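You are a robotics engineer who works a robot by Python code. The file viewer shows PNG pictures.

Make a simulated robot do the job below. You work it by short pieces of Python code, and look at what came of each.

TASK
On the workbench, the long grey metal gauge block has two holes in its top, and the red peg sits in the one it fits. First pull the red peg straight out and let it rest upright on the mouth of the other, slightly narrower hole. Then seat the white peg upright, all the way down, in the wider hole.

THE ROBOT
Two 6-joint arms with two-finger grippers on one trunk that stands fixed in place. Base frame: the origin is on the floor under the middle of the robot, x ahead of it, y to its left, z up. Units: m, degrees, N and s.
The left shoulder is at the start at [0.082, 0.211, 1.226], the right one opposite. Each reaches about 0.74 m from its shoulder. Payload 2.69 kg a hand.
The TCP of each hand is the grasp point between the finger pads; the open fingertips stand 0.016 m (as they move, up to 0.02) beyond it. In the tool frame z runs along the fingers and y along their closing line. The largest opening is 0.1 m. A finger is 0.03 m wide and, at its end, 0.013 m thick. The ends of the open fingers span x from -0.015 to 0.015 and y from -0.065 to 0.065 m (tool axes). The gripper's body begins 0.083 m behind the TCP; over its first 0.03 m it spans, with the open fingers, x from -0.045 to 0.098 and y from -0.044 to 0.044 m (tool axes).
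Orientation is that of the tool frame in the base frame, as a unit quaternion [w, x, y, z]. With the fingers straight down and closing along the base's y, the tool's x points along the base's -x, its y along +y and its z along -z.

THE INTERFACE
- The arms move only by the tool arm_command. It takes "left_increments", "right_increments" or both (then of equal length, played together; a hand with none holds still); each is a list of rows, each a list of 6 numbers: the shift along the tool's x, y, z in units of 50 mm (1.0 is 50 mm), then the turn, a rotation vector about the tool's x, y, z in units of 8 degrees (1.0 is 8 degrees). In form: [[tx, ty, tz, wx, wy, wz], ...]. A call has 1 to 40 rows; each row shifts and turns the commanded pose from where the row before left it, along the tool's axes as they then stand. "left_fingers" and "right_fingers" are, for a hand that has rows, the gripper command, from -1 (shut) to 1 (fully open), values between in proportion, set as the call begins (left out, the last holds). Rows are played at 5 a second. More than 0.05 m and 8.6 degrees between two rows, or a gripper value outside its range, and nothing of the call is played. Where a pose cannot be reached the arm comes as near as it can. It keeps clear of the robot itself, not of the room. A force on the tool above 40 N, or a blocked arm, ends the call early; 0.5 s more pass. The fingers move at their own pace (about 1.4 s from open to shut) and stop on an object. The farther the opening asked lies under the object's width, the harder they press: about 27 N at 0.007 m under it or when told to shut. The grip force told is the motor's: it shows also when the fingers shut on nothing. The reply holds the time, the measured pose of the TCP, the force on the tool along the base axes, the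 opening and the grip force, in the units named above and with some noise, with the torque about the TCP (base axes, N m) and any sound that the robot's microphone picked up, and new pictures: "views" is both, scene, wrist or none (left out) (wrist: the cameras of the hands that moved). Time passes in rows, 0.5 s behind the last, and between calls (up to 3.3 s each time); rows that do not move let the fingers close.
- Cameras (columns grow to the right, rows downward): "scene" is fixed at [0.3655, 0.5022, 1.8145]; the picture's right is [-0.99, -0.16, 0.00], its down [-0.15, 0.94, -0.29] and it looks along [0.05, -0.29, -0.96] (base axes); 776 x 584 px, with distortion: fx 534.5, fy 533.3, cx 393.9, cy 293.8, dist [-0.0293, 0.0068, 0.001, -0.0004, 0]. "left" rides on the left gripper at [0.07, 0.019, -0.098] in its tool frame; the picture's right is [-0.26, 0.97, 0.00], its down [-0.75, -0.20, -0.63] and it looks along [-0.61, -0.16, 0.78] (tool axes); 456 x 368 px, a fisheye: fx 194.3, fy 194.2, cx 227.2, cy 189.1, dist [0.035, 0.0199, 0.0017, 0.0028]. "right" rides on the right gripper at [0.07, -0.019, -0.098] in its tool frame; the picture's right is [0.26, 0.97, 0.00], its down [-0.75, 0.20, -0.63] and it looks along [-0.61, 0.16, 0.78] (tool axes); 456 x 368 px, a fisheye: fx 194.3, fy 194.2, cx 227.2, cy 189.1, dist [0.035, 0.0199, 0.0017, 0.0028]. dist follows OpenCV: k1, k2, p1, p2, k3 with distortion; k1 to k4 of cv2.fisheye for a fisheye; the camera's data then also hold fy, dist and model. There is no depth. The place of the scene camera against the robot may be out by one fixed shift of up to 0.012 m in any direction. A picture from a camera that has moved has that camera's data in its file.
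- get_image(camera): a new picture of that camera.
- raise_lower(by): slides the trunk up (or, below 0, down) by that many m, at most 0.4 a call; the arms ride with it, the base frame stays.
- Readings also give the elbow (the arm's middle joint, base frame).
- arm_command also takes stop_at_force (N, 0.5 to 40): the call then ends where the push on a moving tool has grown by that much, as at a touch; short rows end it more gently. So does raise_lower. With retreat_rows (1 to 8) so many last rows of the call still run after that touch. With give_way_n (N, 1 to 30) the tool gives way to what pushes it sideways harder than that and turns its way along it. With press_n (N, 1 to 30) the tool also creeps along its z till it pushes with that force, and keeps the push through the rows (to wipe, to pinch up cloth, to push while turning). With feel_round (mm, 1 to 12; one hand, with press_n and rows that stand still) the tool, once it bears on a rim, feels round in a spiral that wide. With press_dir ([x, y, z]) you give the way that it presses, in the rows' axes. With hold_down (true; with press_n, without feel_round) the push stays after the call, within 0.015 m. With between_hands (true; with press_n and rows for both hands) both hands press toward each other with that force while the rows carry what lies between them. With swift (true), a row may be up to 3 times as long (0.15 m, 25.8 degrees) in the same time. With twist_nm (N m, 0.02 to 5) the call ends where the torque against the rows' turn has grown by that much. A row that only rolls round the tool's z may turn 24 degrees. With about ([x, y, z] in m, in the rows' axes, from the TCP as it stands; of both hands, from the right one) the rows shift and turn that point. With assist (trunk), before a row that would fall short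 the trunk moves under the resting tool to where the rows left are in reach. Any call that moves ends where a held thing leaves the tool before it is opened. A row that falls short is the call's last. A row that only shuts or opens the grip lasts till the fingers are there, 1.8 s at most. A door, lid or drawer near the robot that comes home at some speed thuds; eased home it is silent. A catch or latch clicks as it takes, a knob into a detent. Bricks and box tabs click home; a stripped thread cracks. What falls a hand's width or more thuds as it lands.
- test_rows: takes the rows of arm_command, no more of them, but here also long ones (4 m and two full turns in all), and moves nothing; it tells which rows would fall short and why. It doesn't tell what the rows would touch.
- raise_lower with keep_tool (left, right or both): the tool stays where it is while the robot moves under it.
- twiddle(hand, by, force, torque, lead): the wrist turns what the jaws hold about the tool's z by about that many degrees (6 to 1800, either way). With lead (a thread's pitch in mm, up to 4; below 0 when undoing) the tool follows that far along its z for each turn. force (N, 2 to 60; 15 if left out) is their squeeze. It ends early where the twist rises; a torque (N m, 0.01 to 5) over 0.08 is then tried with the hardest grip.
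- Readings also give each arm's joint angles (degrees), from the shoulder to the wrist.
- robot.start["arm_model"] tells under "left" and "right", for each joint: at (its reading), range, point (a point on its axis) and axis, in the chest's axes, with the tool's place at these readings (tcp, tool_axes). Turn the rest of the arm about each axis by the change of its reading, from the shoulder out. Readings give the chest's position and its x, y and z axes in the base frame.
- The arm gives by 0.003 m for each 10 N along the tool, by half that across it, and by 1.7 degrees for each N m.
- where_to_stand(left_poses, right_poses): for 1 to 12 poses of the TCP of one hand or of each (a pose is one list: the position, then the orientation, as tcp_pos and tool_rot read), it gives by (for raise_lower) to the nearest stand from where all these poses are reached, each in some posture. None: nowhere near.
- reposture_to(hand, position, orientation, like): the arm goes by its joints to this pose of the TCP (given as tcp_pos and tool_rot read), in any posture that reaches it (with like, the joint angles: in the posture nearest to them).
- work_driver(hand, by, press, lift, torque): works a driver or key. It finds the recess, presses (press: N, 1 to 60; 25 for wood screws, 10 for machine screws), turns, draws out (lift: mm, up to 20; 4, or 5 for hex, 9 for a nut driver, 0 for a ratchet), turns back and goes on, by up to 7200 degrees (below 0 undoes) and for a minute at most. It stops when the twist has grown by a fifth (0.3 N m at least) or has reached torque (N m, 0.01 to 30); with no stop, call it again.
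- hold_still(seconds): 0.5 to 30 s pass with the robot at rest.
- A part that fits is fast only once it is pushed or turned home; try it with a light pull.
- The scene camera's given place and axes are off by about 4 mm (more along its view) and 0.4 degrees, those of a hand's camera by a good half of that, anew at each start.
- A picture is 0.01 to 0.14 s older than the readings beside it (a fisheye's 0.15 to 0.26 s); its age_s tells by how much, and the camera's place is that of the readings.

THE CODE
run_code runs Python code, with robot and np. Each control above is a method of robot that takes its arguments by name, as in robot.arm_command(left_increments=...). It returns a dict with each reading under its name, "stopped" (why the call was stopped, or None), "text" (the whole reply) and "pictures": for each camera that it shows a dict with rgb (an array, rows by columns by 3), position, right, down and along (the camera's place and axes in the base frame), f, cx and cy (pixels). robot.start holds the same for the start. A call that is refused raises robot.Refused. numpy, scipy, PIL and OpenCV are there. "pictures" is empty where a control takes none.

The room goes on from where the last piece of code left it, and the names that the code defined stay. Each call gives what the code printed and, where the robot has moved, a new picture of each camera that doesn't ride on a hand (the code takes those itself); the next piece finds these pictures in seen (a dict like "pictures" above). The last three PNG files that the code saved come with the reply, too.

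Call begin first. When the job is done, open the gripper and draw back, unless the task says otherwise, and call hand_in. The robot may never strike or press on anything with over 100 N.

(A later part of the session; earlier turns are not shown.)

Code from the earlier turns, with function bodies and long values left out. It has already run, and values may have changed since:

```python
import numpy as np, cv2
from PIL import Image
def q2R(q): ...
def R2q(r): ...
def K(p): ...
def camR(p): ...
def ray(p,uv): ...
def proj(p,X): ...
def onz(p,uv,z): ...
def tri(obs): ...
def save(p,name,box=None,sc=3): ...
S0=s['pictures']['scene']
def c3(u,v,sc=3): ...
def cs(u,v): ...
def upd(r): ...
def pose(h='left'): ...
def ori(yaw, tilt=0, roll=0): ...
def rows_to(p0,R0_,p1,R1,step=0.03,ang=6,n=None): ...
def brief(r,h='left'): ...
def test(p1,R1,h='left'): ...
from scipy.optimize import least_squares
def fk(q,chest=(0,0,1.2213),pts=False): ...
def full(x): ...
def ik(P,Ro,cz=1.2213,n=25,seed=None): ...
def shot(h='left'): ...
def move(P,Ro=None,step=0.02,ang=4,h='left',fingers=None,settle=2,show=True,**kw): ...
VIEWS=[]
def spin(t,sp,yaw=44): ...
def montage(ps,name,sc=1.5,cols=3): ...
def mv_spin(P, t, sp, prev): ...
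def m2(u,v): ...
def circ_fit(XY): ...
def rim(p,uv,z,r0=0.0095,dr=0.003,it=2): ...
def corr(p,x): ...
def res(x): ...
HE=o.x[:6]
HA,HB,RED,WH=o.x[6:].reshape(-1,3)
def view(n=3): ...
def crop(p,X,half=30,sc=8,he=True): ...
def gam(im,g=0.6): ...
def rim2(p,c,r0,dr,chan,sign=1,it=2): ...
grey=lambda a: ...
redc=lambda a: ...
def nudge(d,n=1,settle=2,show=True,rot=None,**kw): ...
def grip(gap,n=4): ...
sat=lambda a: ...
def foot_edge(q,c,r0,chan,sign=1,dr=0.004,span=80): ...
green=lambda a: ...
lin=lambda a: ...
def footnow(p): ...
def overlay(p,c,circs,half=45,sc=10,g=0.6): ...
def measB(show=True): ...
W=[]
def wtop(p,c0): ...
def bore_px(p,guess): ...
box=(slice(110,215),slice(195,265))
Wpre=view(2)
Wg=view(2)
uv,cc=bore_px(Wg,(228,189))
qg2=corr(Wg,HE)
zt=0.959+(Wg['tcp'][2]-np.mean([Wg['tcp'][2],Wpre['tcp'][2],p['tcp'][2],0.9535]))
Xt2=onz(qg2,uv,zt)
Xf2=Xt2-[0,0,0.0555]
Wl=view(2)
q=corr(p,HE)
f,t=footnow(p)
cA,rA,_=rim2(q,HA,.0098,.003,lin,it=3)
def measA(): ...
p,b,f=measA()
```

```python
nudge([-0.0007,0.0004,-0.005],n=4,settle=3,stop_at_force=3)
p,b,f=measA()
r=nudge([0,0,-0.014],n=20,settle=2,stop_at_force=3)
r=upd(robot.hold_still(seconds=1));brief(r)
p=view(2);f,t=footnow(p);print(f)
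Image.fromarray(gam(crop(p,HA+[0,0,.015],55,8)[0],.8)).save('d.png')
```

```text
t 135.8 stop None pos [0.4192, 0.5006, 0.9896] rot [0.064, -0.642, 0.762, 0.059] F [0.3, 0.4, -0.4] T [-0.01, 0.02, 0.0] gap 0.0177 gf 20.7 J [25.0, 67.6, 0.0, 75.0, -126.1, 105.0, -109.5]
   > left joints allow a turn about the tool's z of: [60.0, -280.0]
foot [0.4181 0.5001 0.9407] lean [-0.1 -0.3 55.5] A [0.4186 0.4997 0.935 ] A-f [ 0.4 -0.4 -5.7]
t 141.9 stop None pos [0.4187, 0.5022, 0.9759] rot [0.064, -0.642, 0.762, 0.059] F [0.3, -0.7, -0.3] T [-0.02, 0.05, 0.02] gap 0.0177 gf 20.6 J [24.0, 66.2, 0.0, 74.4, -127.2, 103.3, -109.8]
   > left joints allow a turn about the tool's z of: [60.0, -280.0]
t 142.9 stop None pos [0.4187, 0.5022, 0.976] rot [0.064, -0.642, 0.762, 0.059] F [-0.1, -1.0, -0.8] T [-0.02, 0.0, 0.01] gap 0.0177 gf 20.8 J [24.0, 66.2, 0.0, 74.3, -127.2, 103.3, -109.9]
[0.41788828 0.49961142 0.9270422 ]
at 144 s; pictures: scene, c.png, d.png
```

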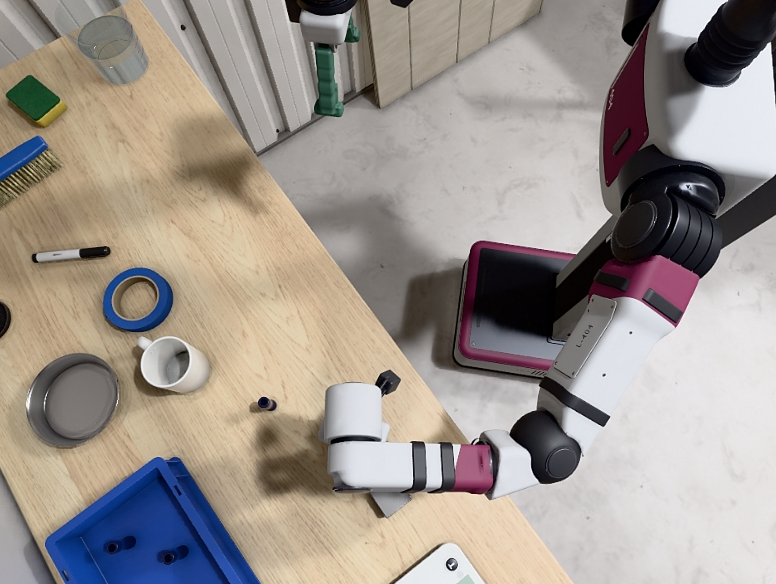

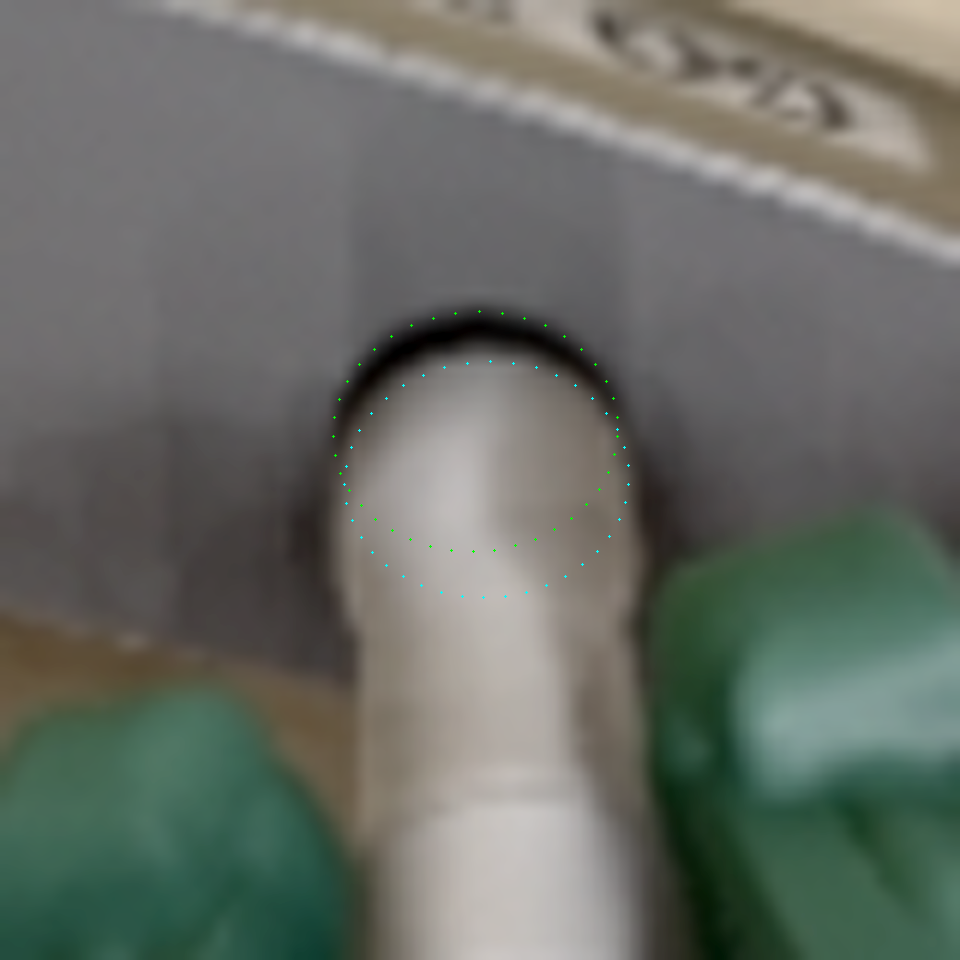

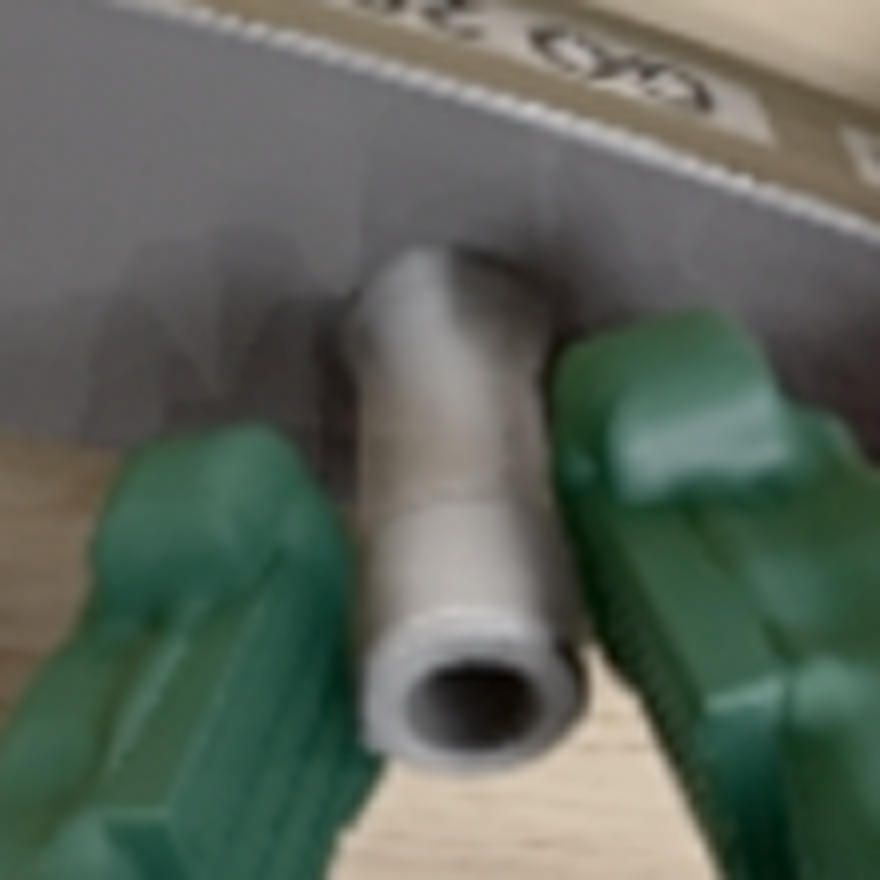

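```python
r=nudge([0,-0.0003,-0.022],n=30,settle=2,stop_at_force=3.5)
r=upd(robot.hold_still(seconds=1));brief(r)
p=view(2);f,t=footnow(p);print(f,t)
Image.fromarray(gam(crop(p,HA+[0,0,.015],60,8)[0],.7)).save('d.png');save(p,'l.png',sc=2.5)
```

```text
t 149.8 stop stopped in row 24 (left hand): the force on the tool changed by as much as was asked; the commanded pose now lies on the row's line, as far along as the tool got pos [0.4188, 0.5022, 0.961] rot [0.064, -0.642, 0.762, 0.059] F [0.9, 0.4, 0.1] T [-0.02, 0.0, -0.05] gap 0.0177 gf 20.1 J [23.0, 64.9, 0.0, 73.8, -128.5, 101.7, -110.2]
   > left joints allow a turn about the tool's z of: [60.0, -280.0]
   > stopped in row 24 (left hand): the force on the tool changed by as much as was asked; the commanded pose now lies on the row's line, as far along as the tool got
t 150.8 stop None pos [0.4188, 0.5022, 0.961] rot [0.065, -0.642, 0.762, 0.059] F [-0.5, -0.1, 0.8] T [0.02, 0.0, -0.01] gap 0.0177 gf 20.6 J [23.0, 64.9, 0.0, 73.8, -128.5, 101.7, -110.2]
[0.41870086 0.50016169 0.91337304] [0.4185836  0.49988266 0.96887222]
at 152 s; pictures: scene, d.png, l.png
```

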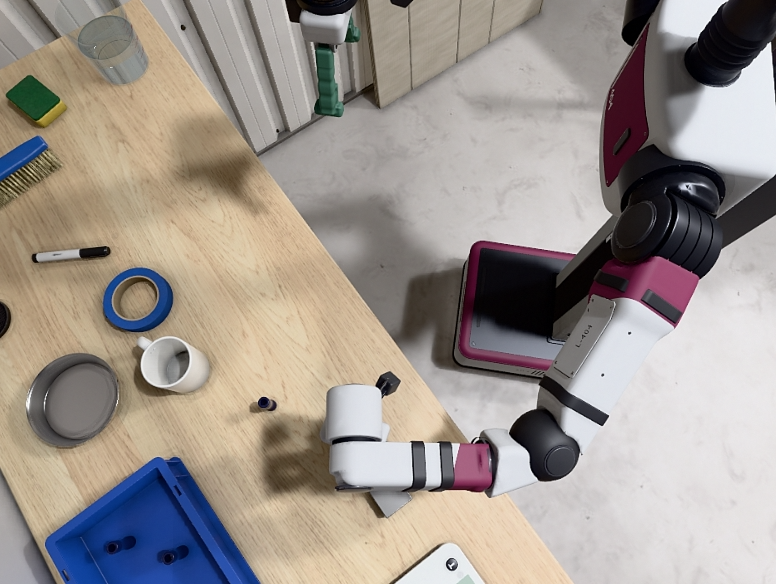

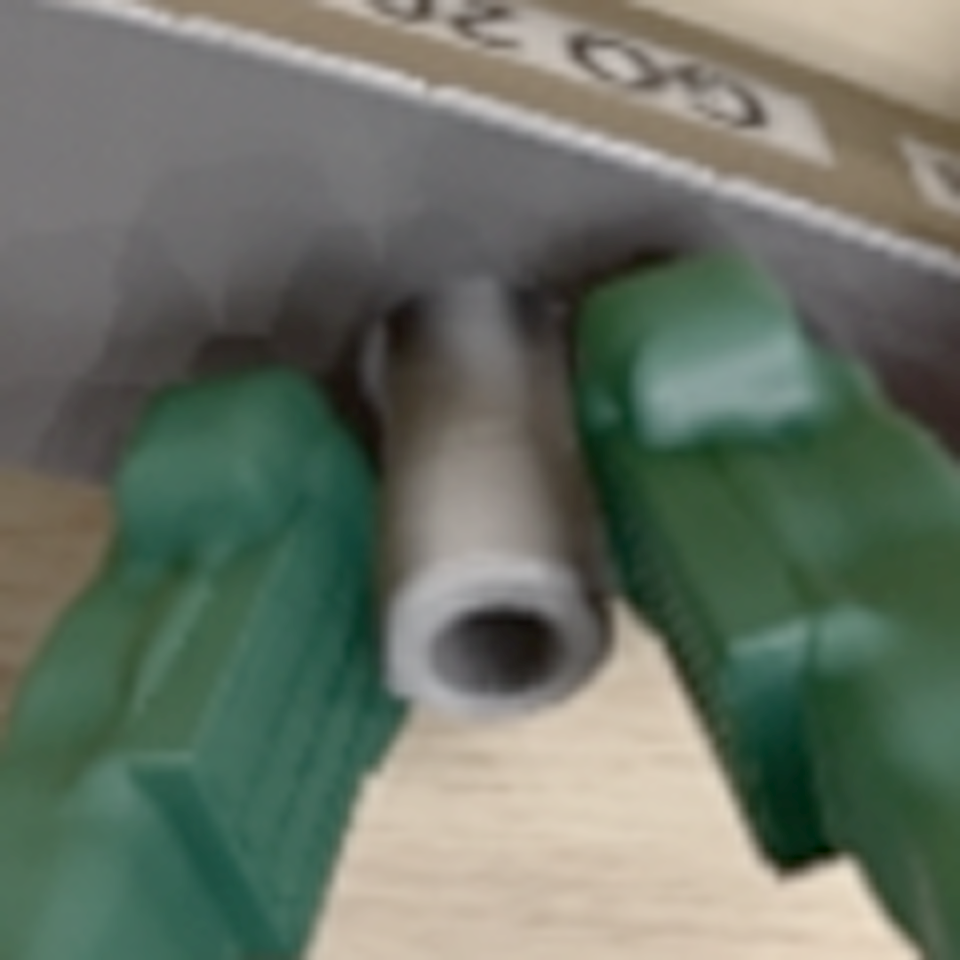

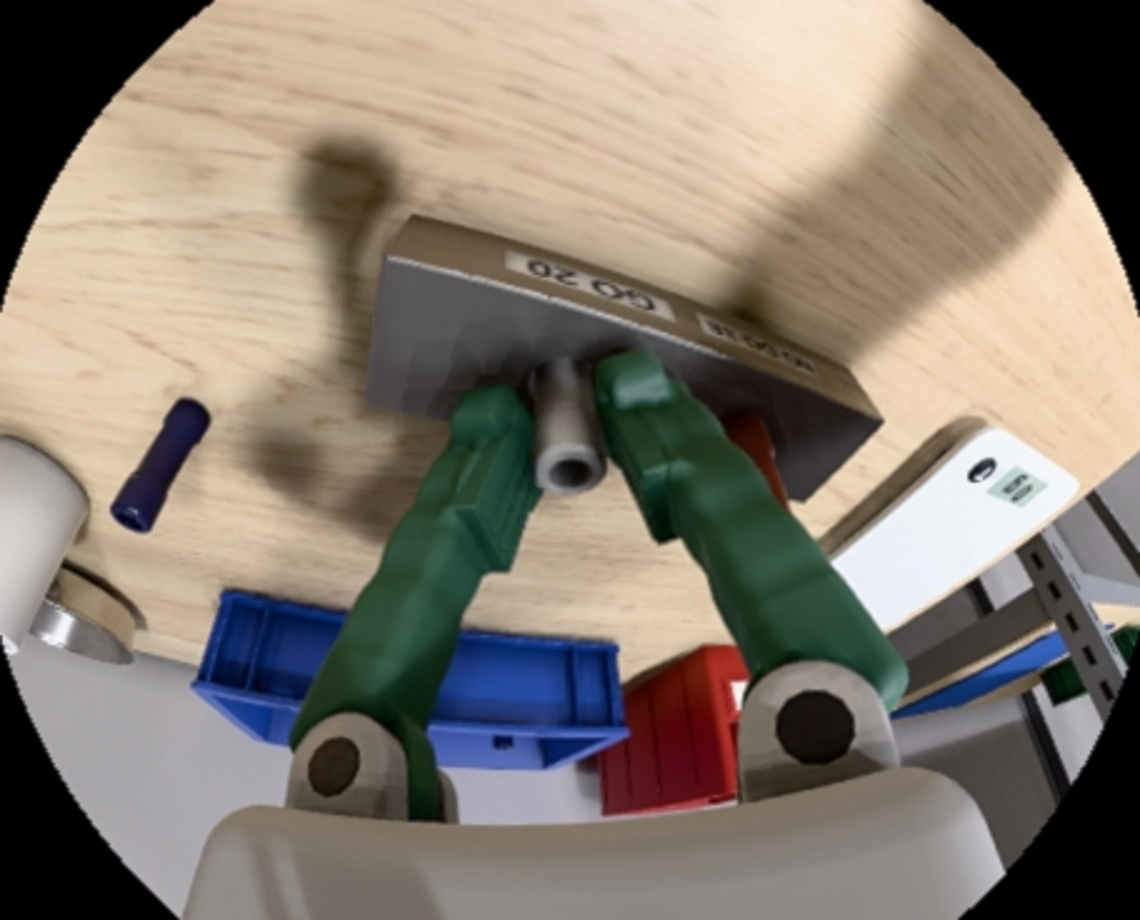

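```python
r=nudge([0,0,-0.004],n=10,settle=2,stop_at_force=7)
r=upd(robot.hold_still(seconds=1));brief(r)
Wa=view(2)
grip(0.024);grip(0.031)
Wb=view(2)
box2=(slice(125,215),slice(190,270))
Image.fromarray(np.hstack([cv2.resize(gam(v['rgb'][box2],.7),None,fx=7,fy=7,interpolation=cv2.INTER_CUBIC) for v in (p,Wa,Wb)])).save('c.png')
```

```text
t 155.0 stop stopped in row 10 (left hand): the force on the tool changed by as much as was asked; the commanded pose now lies on the row's line, as far along as the tool got pos [0.4188, 0.5018, 0.961] rot [0.065, -0.642, 0.762, 0.059] F [-0.6, 0.4, 0.6] T [-0.01, 0.02, 0.0] gap 0.0177 gf 20.7 J [22.9, 64.9, 0.0, 73.9, -128.4, 101.7, -110.1]
   > left joints allow a turn about the tool's z of: [60.0, -280.0]
   > stopped in row 10 (left hand): the force on the tool changed by as much as was asked; the commanded pose now lies on the row's line, as far along as the tool got
t 156.0 stop None pos [0.4188, 0.5018, 0.961] rot [0.064, -0.642, 0.762, 0.059] F [0.1, -0.6, 0.7] T [-0.01, 0.0, -0.02] gap 0.0177 gf 20.4 J [23.0, 64.8, 0.0, 73.9, -128.5, 101.7, -110.1]
t 158.8 stop None pos [0.4191, 0.5019, 0.9609] rot [0.064, -0.642, 0.762, 0.059] F [-0.2, 0.4, 0.9] T [0.02, -0.01, 0.01] gap 0.0244 gf 0.0 J [23.0, 64.8, 0.0, 73.7, -128.5, 101.7, -110.2]
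   > left joints allow a turn about the tool's z of: [60.0, -280.0]
t 160.2 stop None pos [0.4193, 0.5021, 0.9606] rot [0.065, -0.642, 0.762, 0.058] F [-0.1, -0.4, 0.6] T [0.03, -0.02, -0.02] gap 0.0318 gf 0.0 J [23.0, 64.7, 0.0, 73.6, -128.6, 101.6, -110.3]
   > left joints allow a turn about the tool's z of: [60.0, -280.0]
at 162 s; pictures: scene, c.png
```

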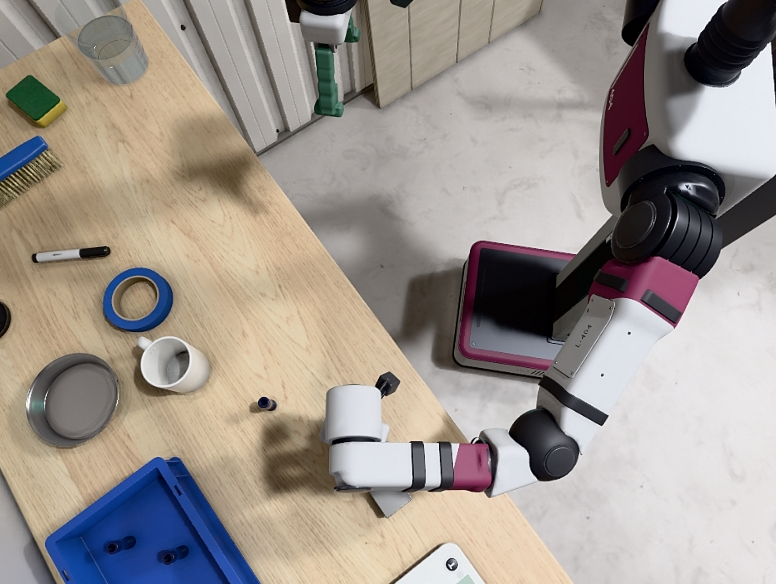

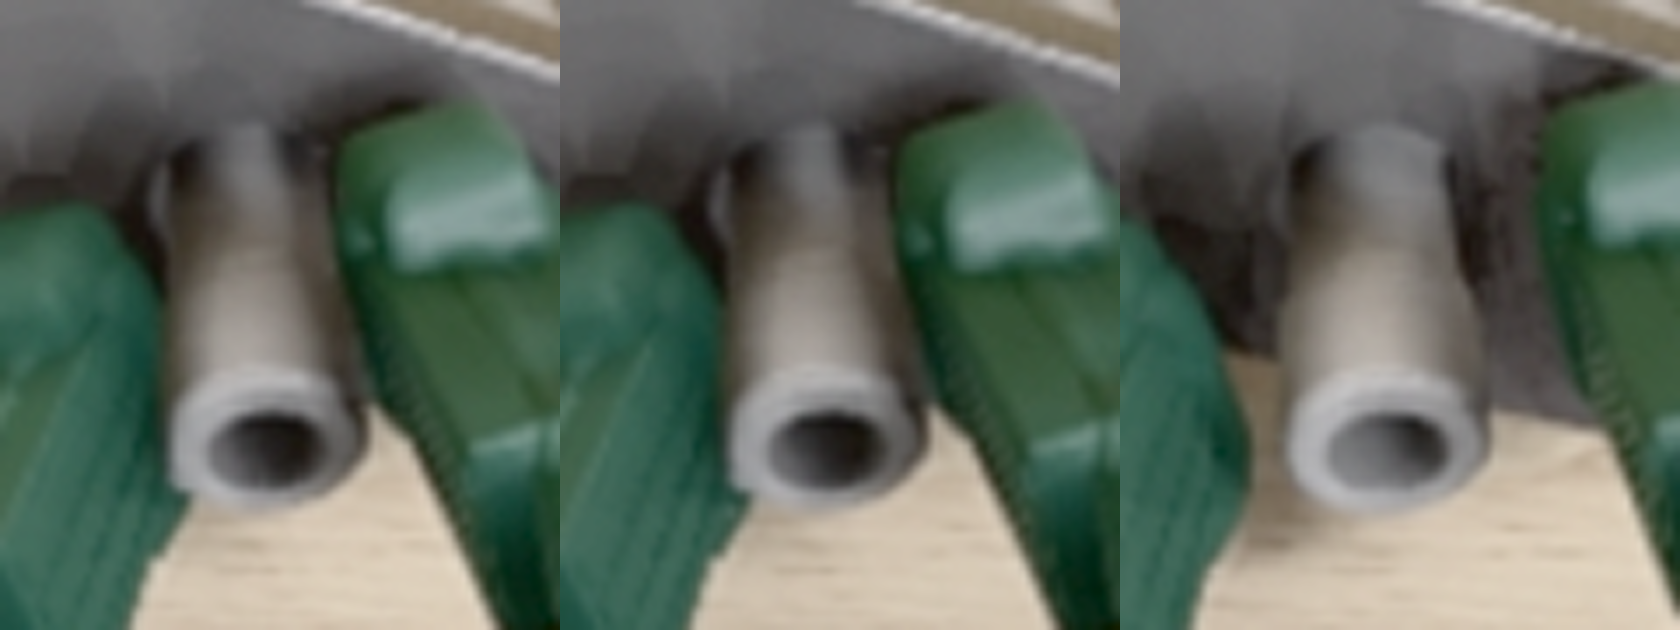

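```python
nudge([0,0,0.035],n=7,settle=0,stop_at_force=4)
nudge([0,0,0.055],n=4)
C=[]
move([0.40,0.50,1.06],ori(50,15),fingers=1.0);C.append(view(2))
move([0.345,0.47,1.05],ori(44,35));C.append(view(2))
move([0.40,0.50,1.06],ori(50,15))
move([0.44,0.575,1.06],ori(50,12));C.append(view(2))
ims=[]
for v in C:
    M=(HA+HB)/2+[0,0,.02]
    ims.append(overlay(v,M,[(HB+[0,0,.0575],.0093,(0,255,0)),(HA+[0,0,.0325],.0093,(0,255,0))],62,4,g=.8))
Image.fromarray(np.hstack(ims)).save('c.png')
```

```text
t 163.6 stop None pos [0.418, 0.5008, 0.9964] rot [0.065, -0.642, 0.762, 0.058] F [-0.7, 0.0, -0.3] T [0.0, 0.0, -0.03] gap 0.0318 gf 0.0 J [25.6, 68.0, 0.0, 74.9, -125.8, 105.6, -109.6]
   > left joints allow a turn about the tool's z of: [60.0, -280.0]
t 164.9 stop None pos [0.4184, 0.5017, 1.0501] rot [0.065, -0.642, 0.762, 0.059] F [0.8, -0.4, -0.1] T [-0.02, -0.03, -0.03] gap 0.0318 gf 0.0 J [31.4, 72.1, 0.0, 74.8, -123.2, 112.1, -109.9]
   > left joints allow a turn about the tool's z of: [60.0, -280.0]
t 167.1 stop None pos [0.4005, 0.5009, 1.0602] rot [0.118, -0.418, 0.899, 0.053] F [0.0, 0.4, -0.3] T [0.01, -0.01, 0.02] gap 0.1001 gf 0.1 J [17.9, 83.8, 0.0, 86.0, -108.1, 96.9, -131.2]
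   > left joints allow a turn about the tool's z of: [40.0, -300.0]
NOT MOVED left hand would fall short: row 4, 5, 6 (row 4: the arm can't take that pose from this posture; short by 0.01 m and 3.0 degrees; the last pose is in reach with the trunk moved by 0.05 m; with assist the robot looks for a place from which the rows are in reach)
t 170.8 stop None pos [0.3996, 0.4999, 1.0602] rot [0.119, -0.421, 0.897, 0.057] F [0.7, -0.8, -0.8] T [0.0, -0.01, 0.01] gap 0.1001 gf 0.1 J [18.0, 83.6, 0.0, 86.7, -108.8, 97.4, -130.2]
   > left joints allow a turn about the tool's z of: [40.0, -300.0]
t 172.5 stop None pos [0.4392, 0.5742, 1.0608] rot [0.094, -0.418, 0.902, 0.043] F [0.2, 0.8, -0.1] T [-0.03, -0.02, -0.06] gap 0.1001 gf 0.1 J [36.0, 74.6, 0.0, 54.6, -124.6, 100.3, -157.0]
   > left joints allow a turn about the tool's z of: [10.0, -320.0]
at 174 s; pictures: scene, c.png
```

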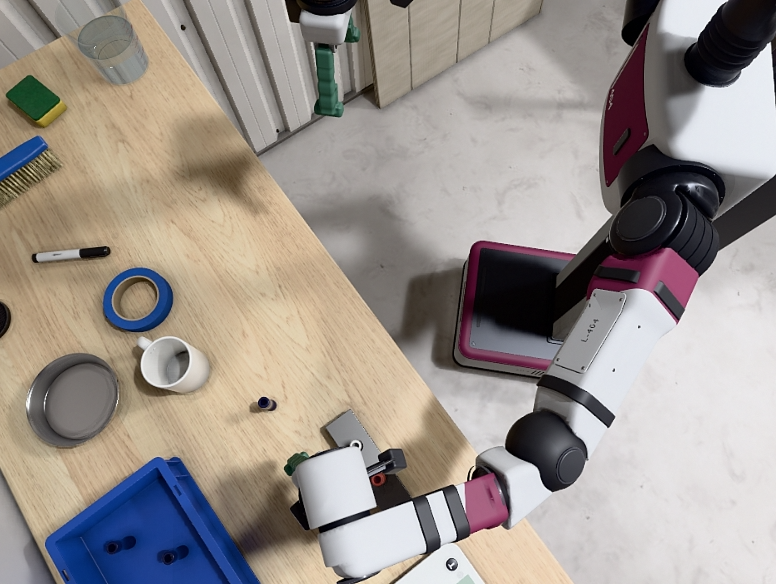

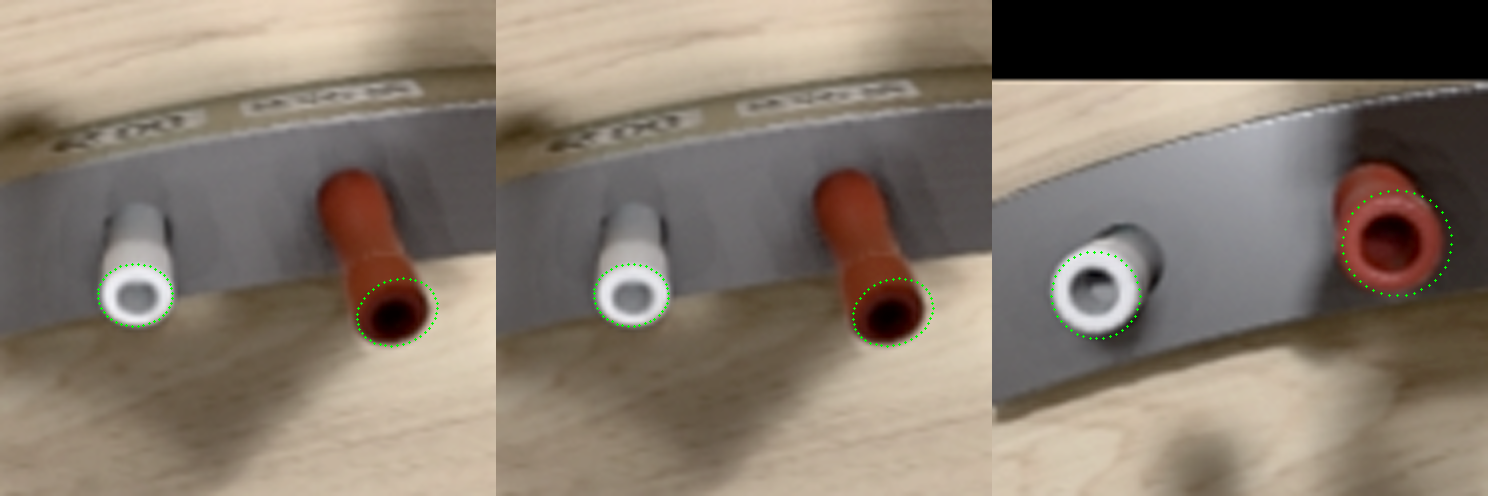

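```python
move([0.40,0.52,1.09],ori(44,10))
move([0.31,0.44,1.11],ori(40,5))
tiles=[]
for v in (VIEWS[2],VIEWS[8],VIEWS[9],W[0]):
    q=corr(v,HE);cA,rA,_=rim2(q,HA,.0098,.003,lin)
    tiles.append(overlay(v,cA,[(cA,.01,(0,255,0)),(cA-[0,0,.025],.01,(255,0,0))],20,9,g=.5))
Image.fromarray(np.hstack(tiles)).save('d.png')
r=upd(robot.hold_still(seconds=2))
sc=robot.get_image(camera='scene')['pictures']['scene'];save(sc,'c.png',(220,370,460,560),4)
save(shot(),'l.png',sc=2.5)
```

```text
t 175.4 stop None pos [0.4014, 0.5199, 1.09] rot [0.08, -0.376, 0.923, 0.035] F [0.1, 0.4, 0.3] T [0.0, 0.01, 0.01] gap 0.1001 gf 0.1 J [25.2, 83.9, 0.0, 75.3, -107.0, 103.9, -145.6]
   > left joints allow a turn about the tool's z of: [20.0, -310.0]
NOT MOVED left hand would fall short: row 4, 5, 6, 7 (row 4: the arm can't take that pose from this posture; short by 0.005 m and 0.0 degrees; the last pose is in reach with the trunk moved by -0.15 m; with assist the robot looks for a place from which the rows are in reach)
at 177 s; pictures: scene, d.png, c.png, l.png
```

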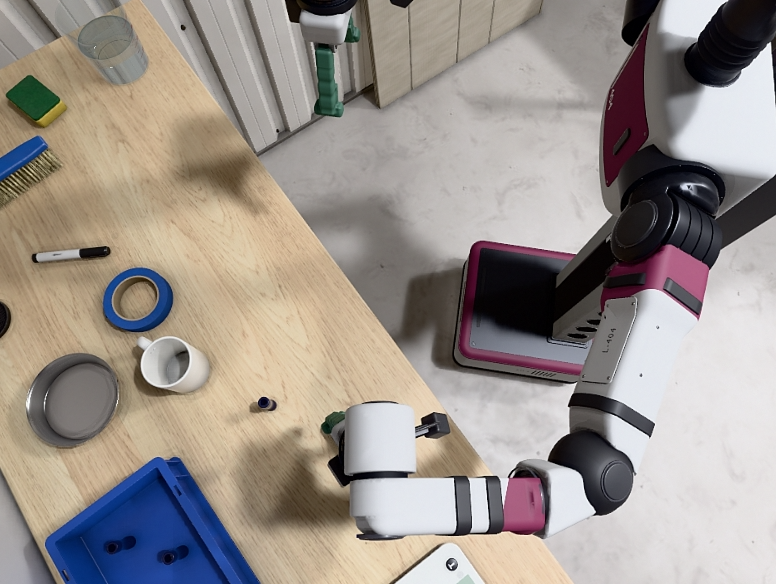

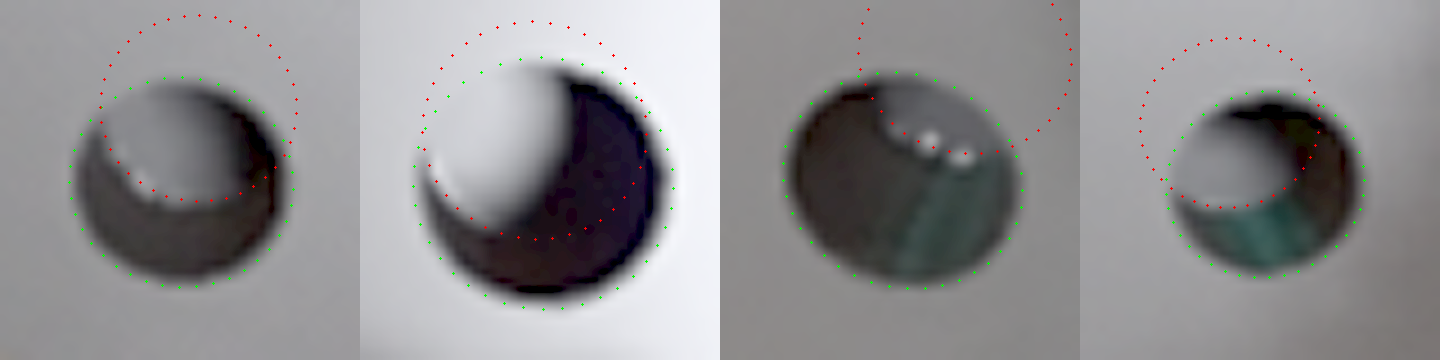

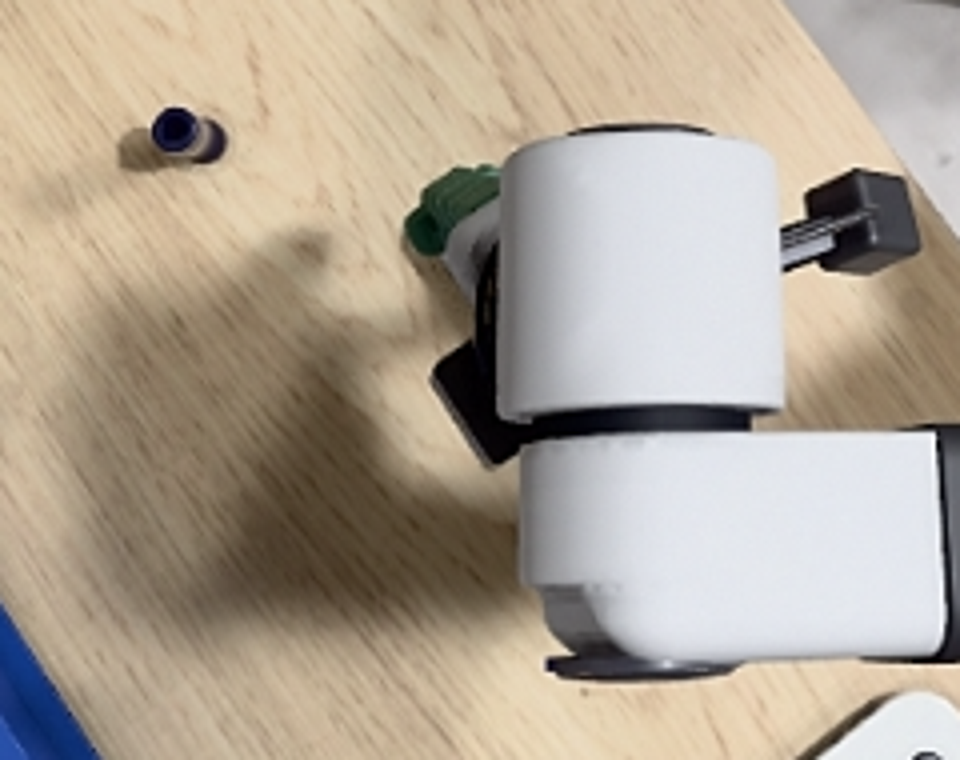

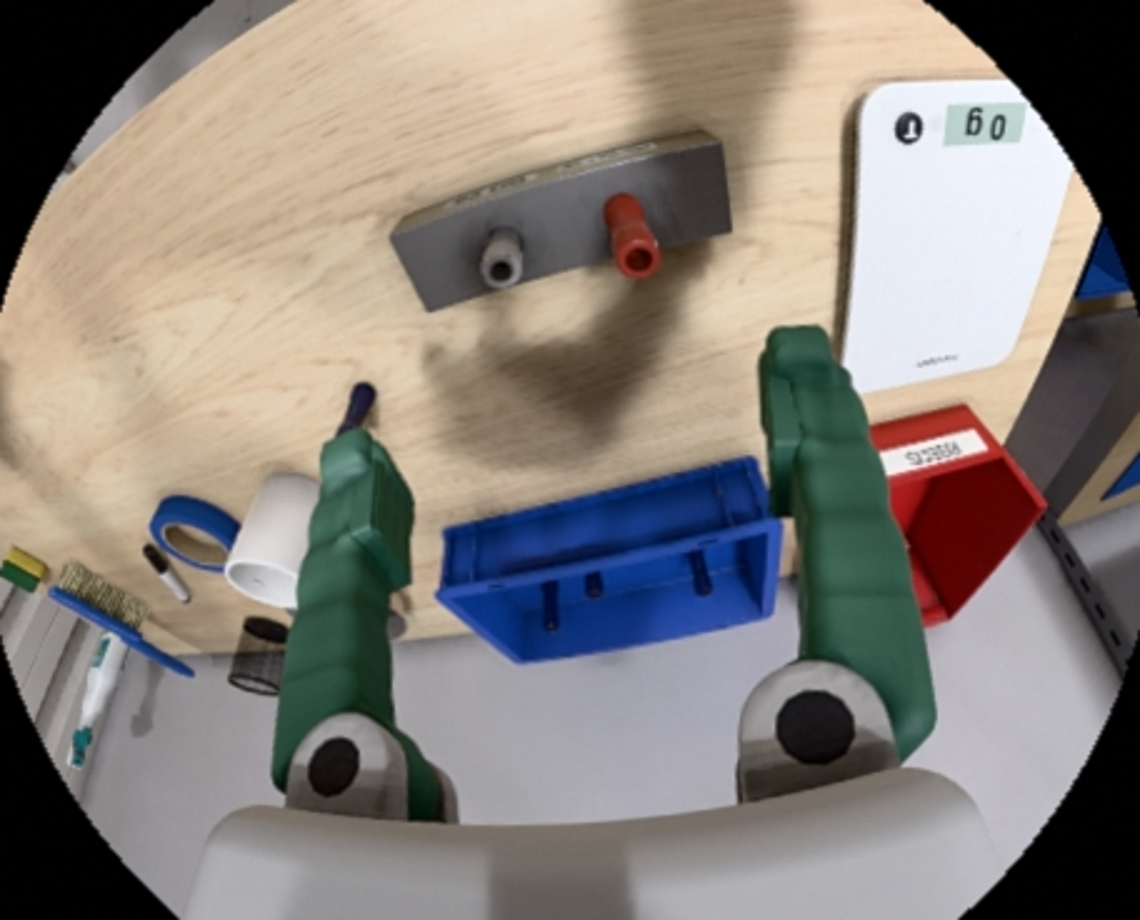

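```python
r=upd(robot.raise_lower(by=0.10));brief(r)
p0,_=pose()
r=move([0.40,0.36,p0[2]-0.02],ori(15,10))
if r is None: r=move([0.44,0.38,p0[2]-0.03],ori(20,15))
upd(robot.hold_still(seconds=2))
sc=robot.get_image(camera='scene')['pictures']['scene']
Image.fromarray(cv2.resize(np.hstack([S0['rgb'][370:560,220:460],sc['rgb'][370:560,220:460]]),None,fx=3.3,fy=3.3,interpolation=cv2.INTER_CUBIC)).save('c.png')
save(shot(),'l.png',sc=2.5)
```

```text
t 179.1 stop None pos [0.402, 0.5179, 1.1896] rot [0.08, -0.376, 0.923, 0.035] F [0.7, 0.3, -0.4] T [0.01, -0.04, -0.01] gap 0.1001 gf 0.1 J [25.6, 83.9, 0.0, 75.3, -107.1, 104.4, -145.6]
t 181.4 stop None pos [0.3981, 0.3597, 1.17] rot [0.089, -0.128, 0.988, 0.01] F [0.7, 0.4, 0.1] T [-0.03, 0.01, 0.01] gap 0.1001 gf 0.1 J [30.3, 69.3, 0.0, 105.1, -106.8, 114.5, -141.9]
   > left joints allow a turn about the tool's z of: [30.0, -310.0]
at 183 s; pictures: scene, c.png, l.png
```

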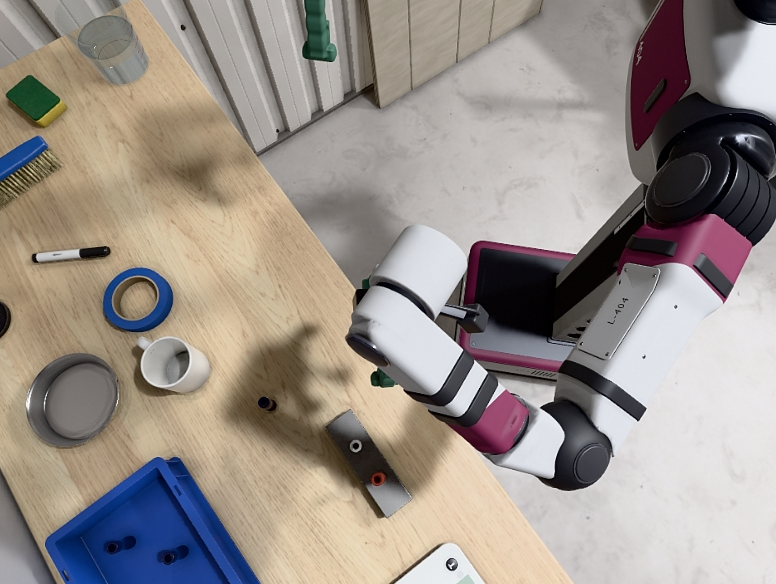

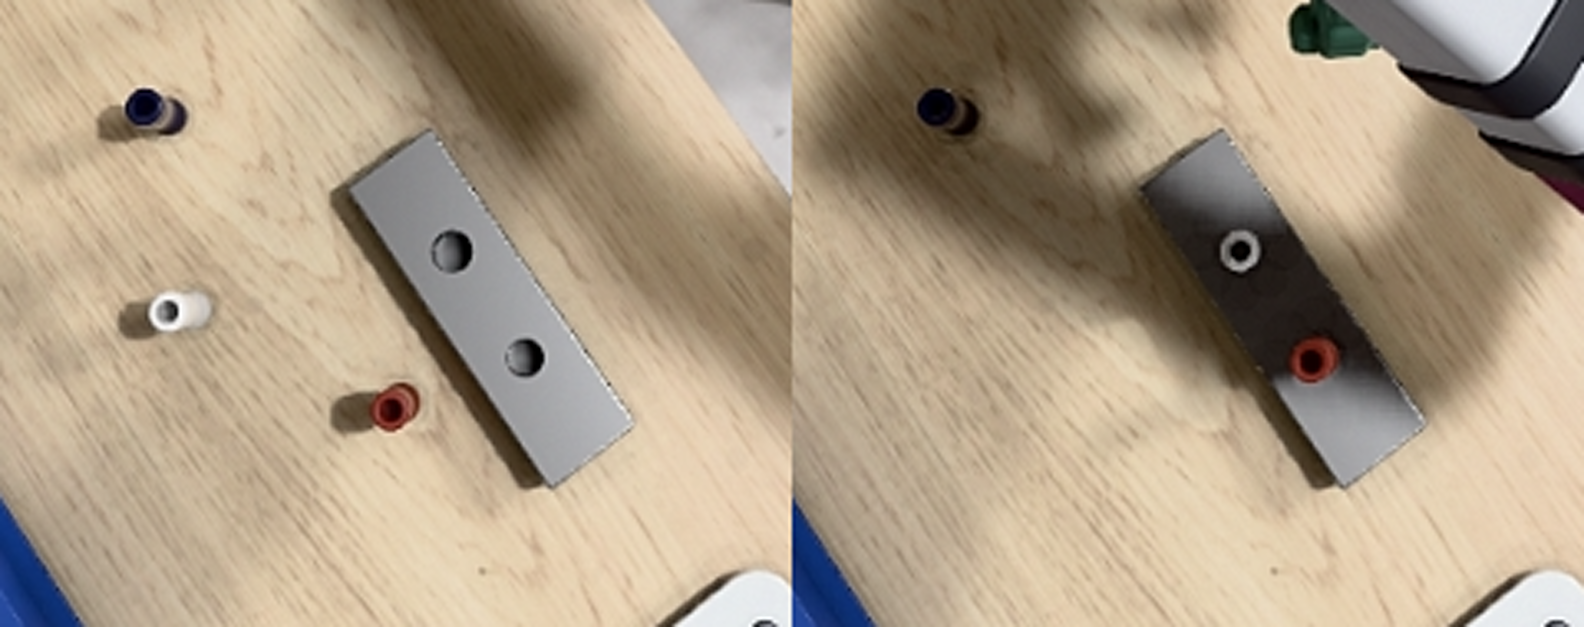

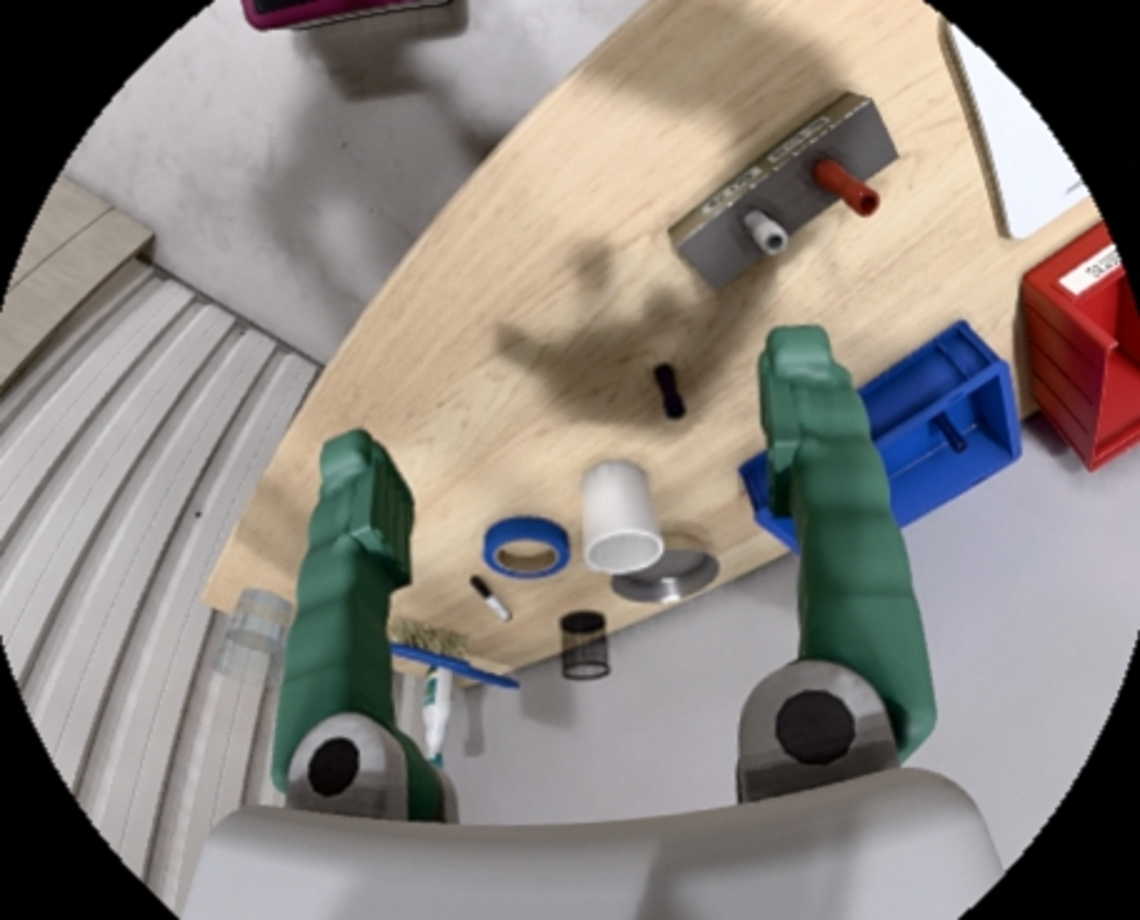

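Request:
hand_in()

```text
Handed in.
```

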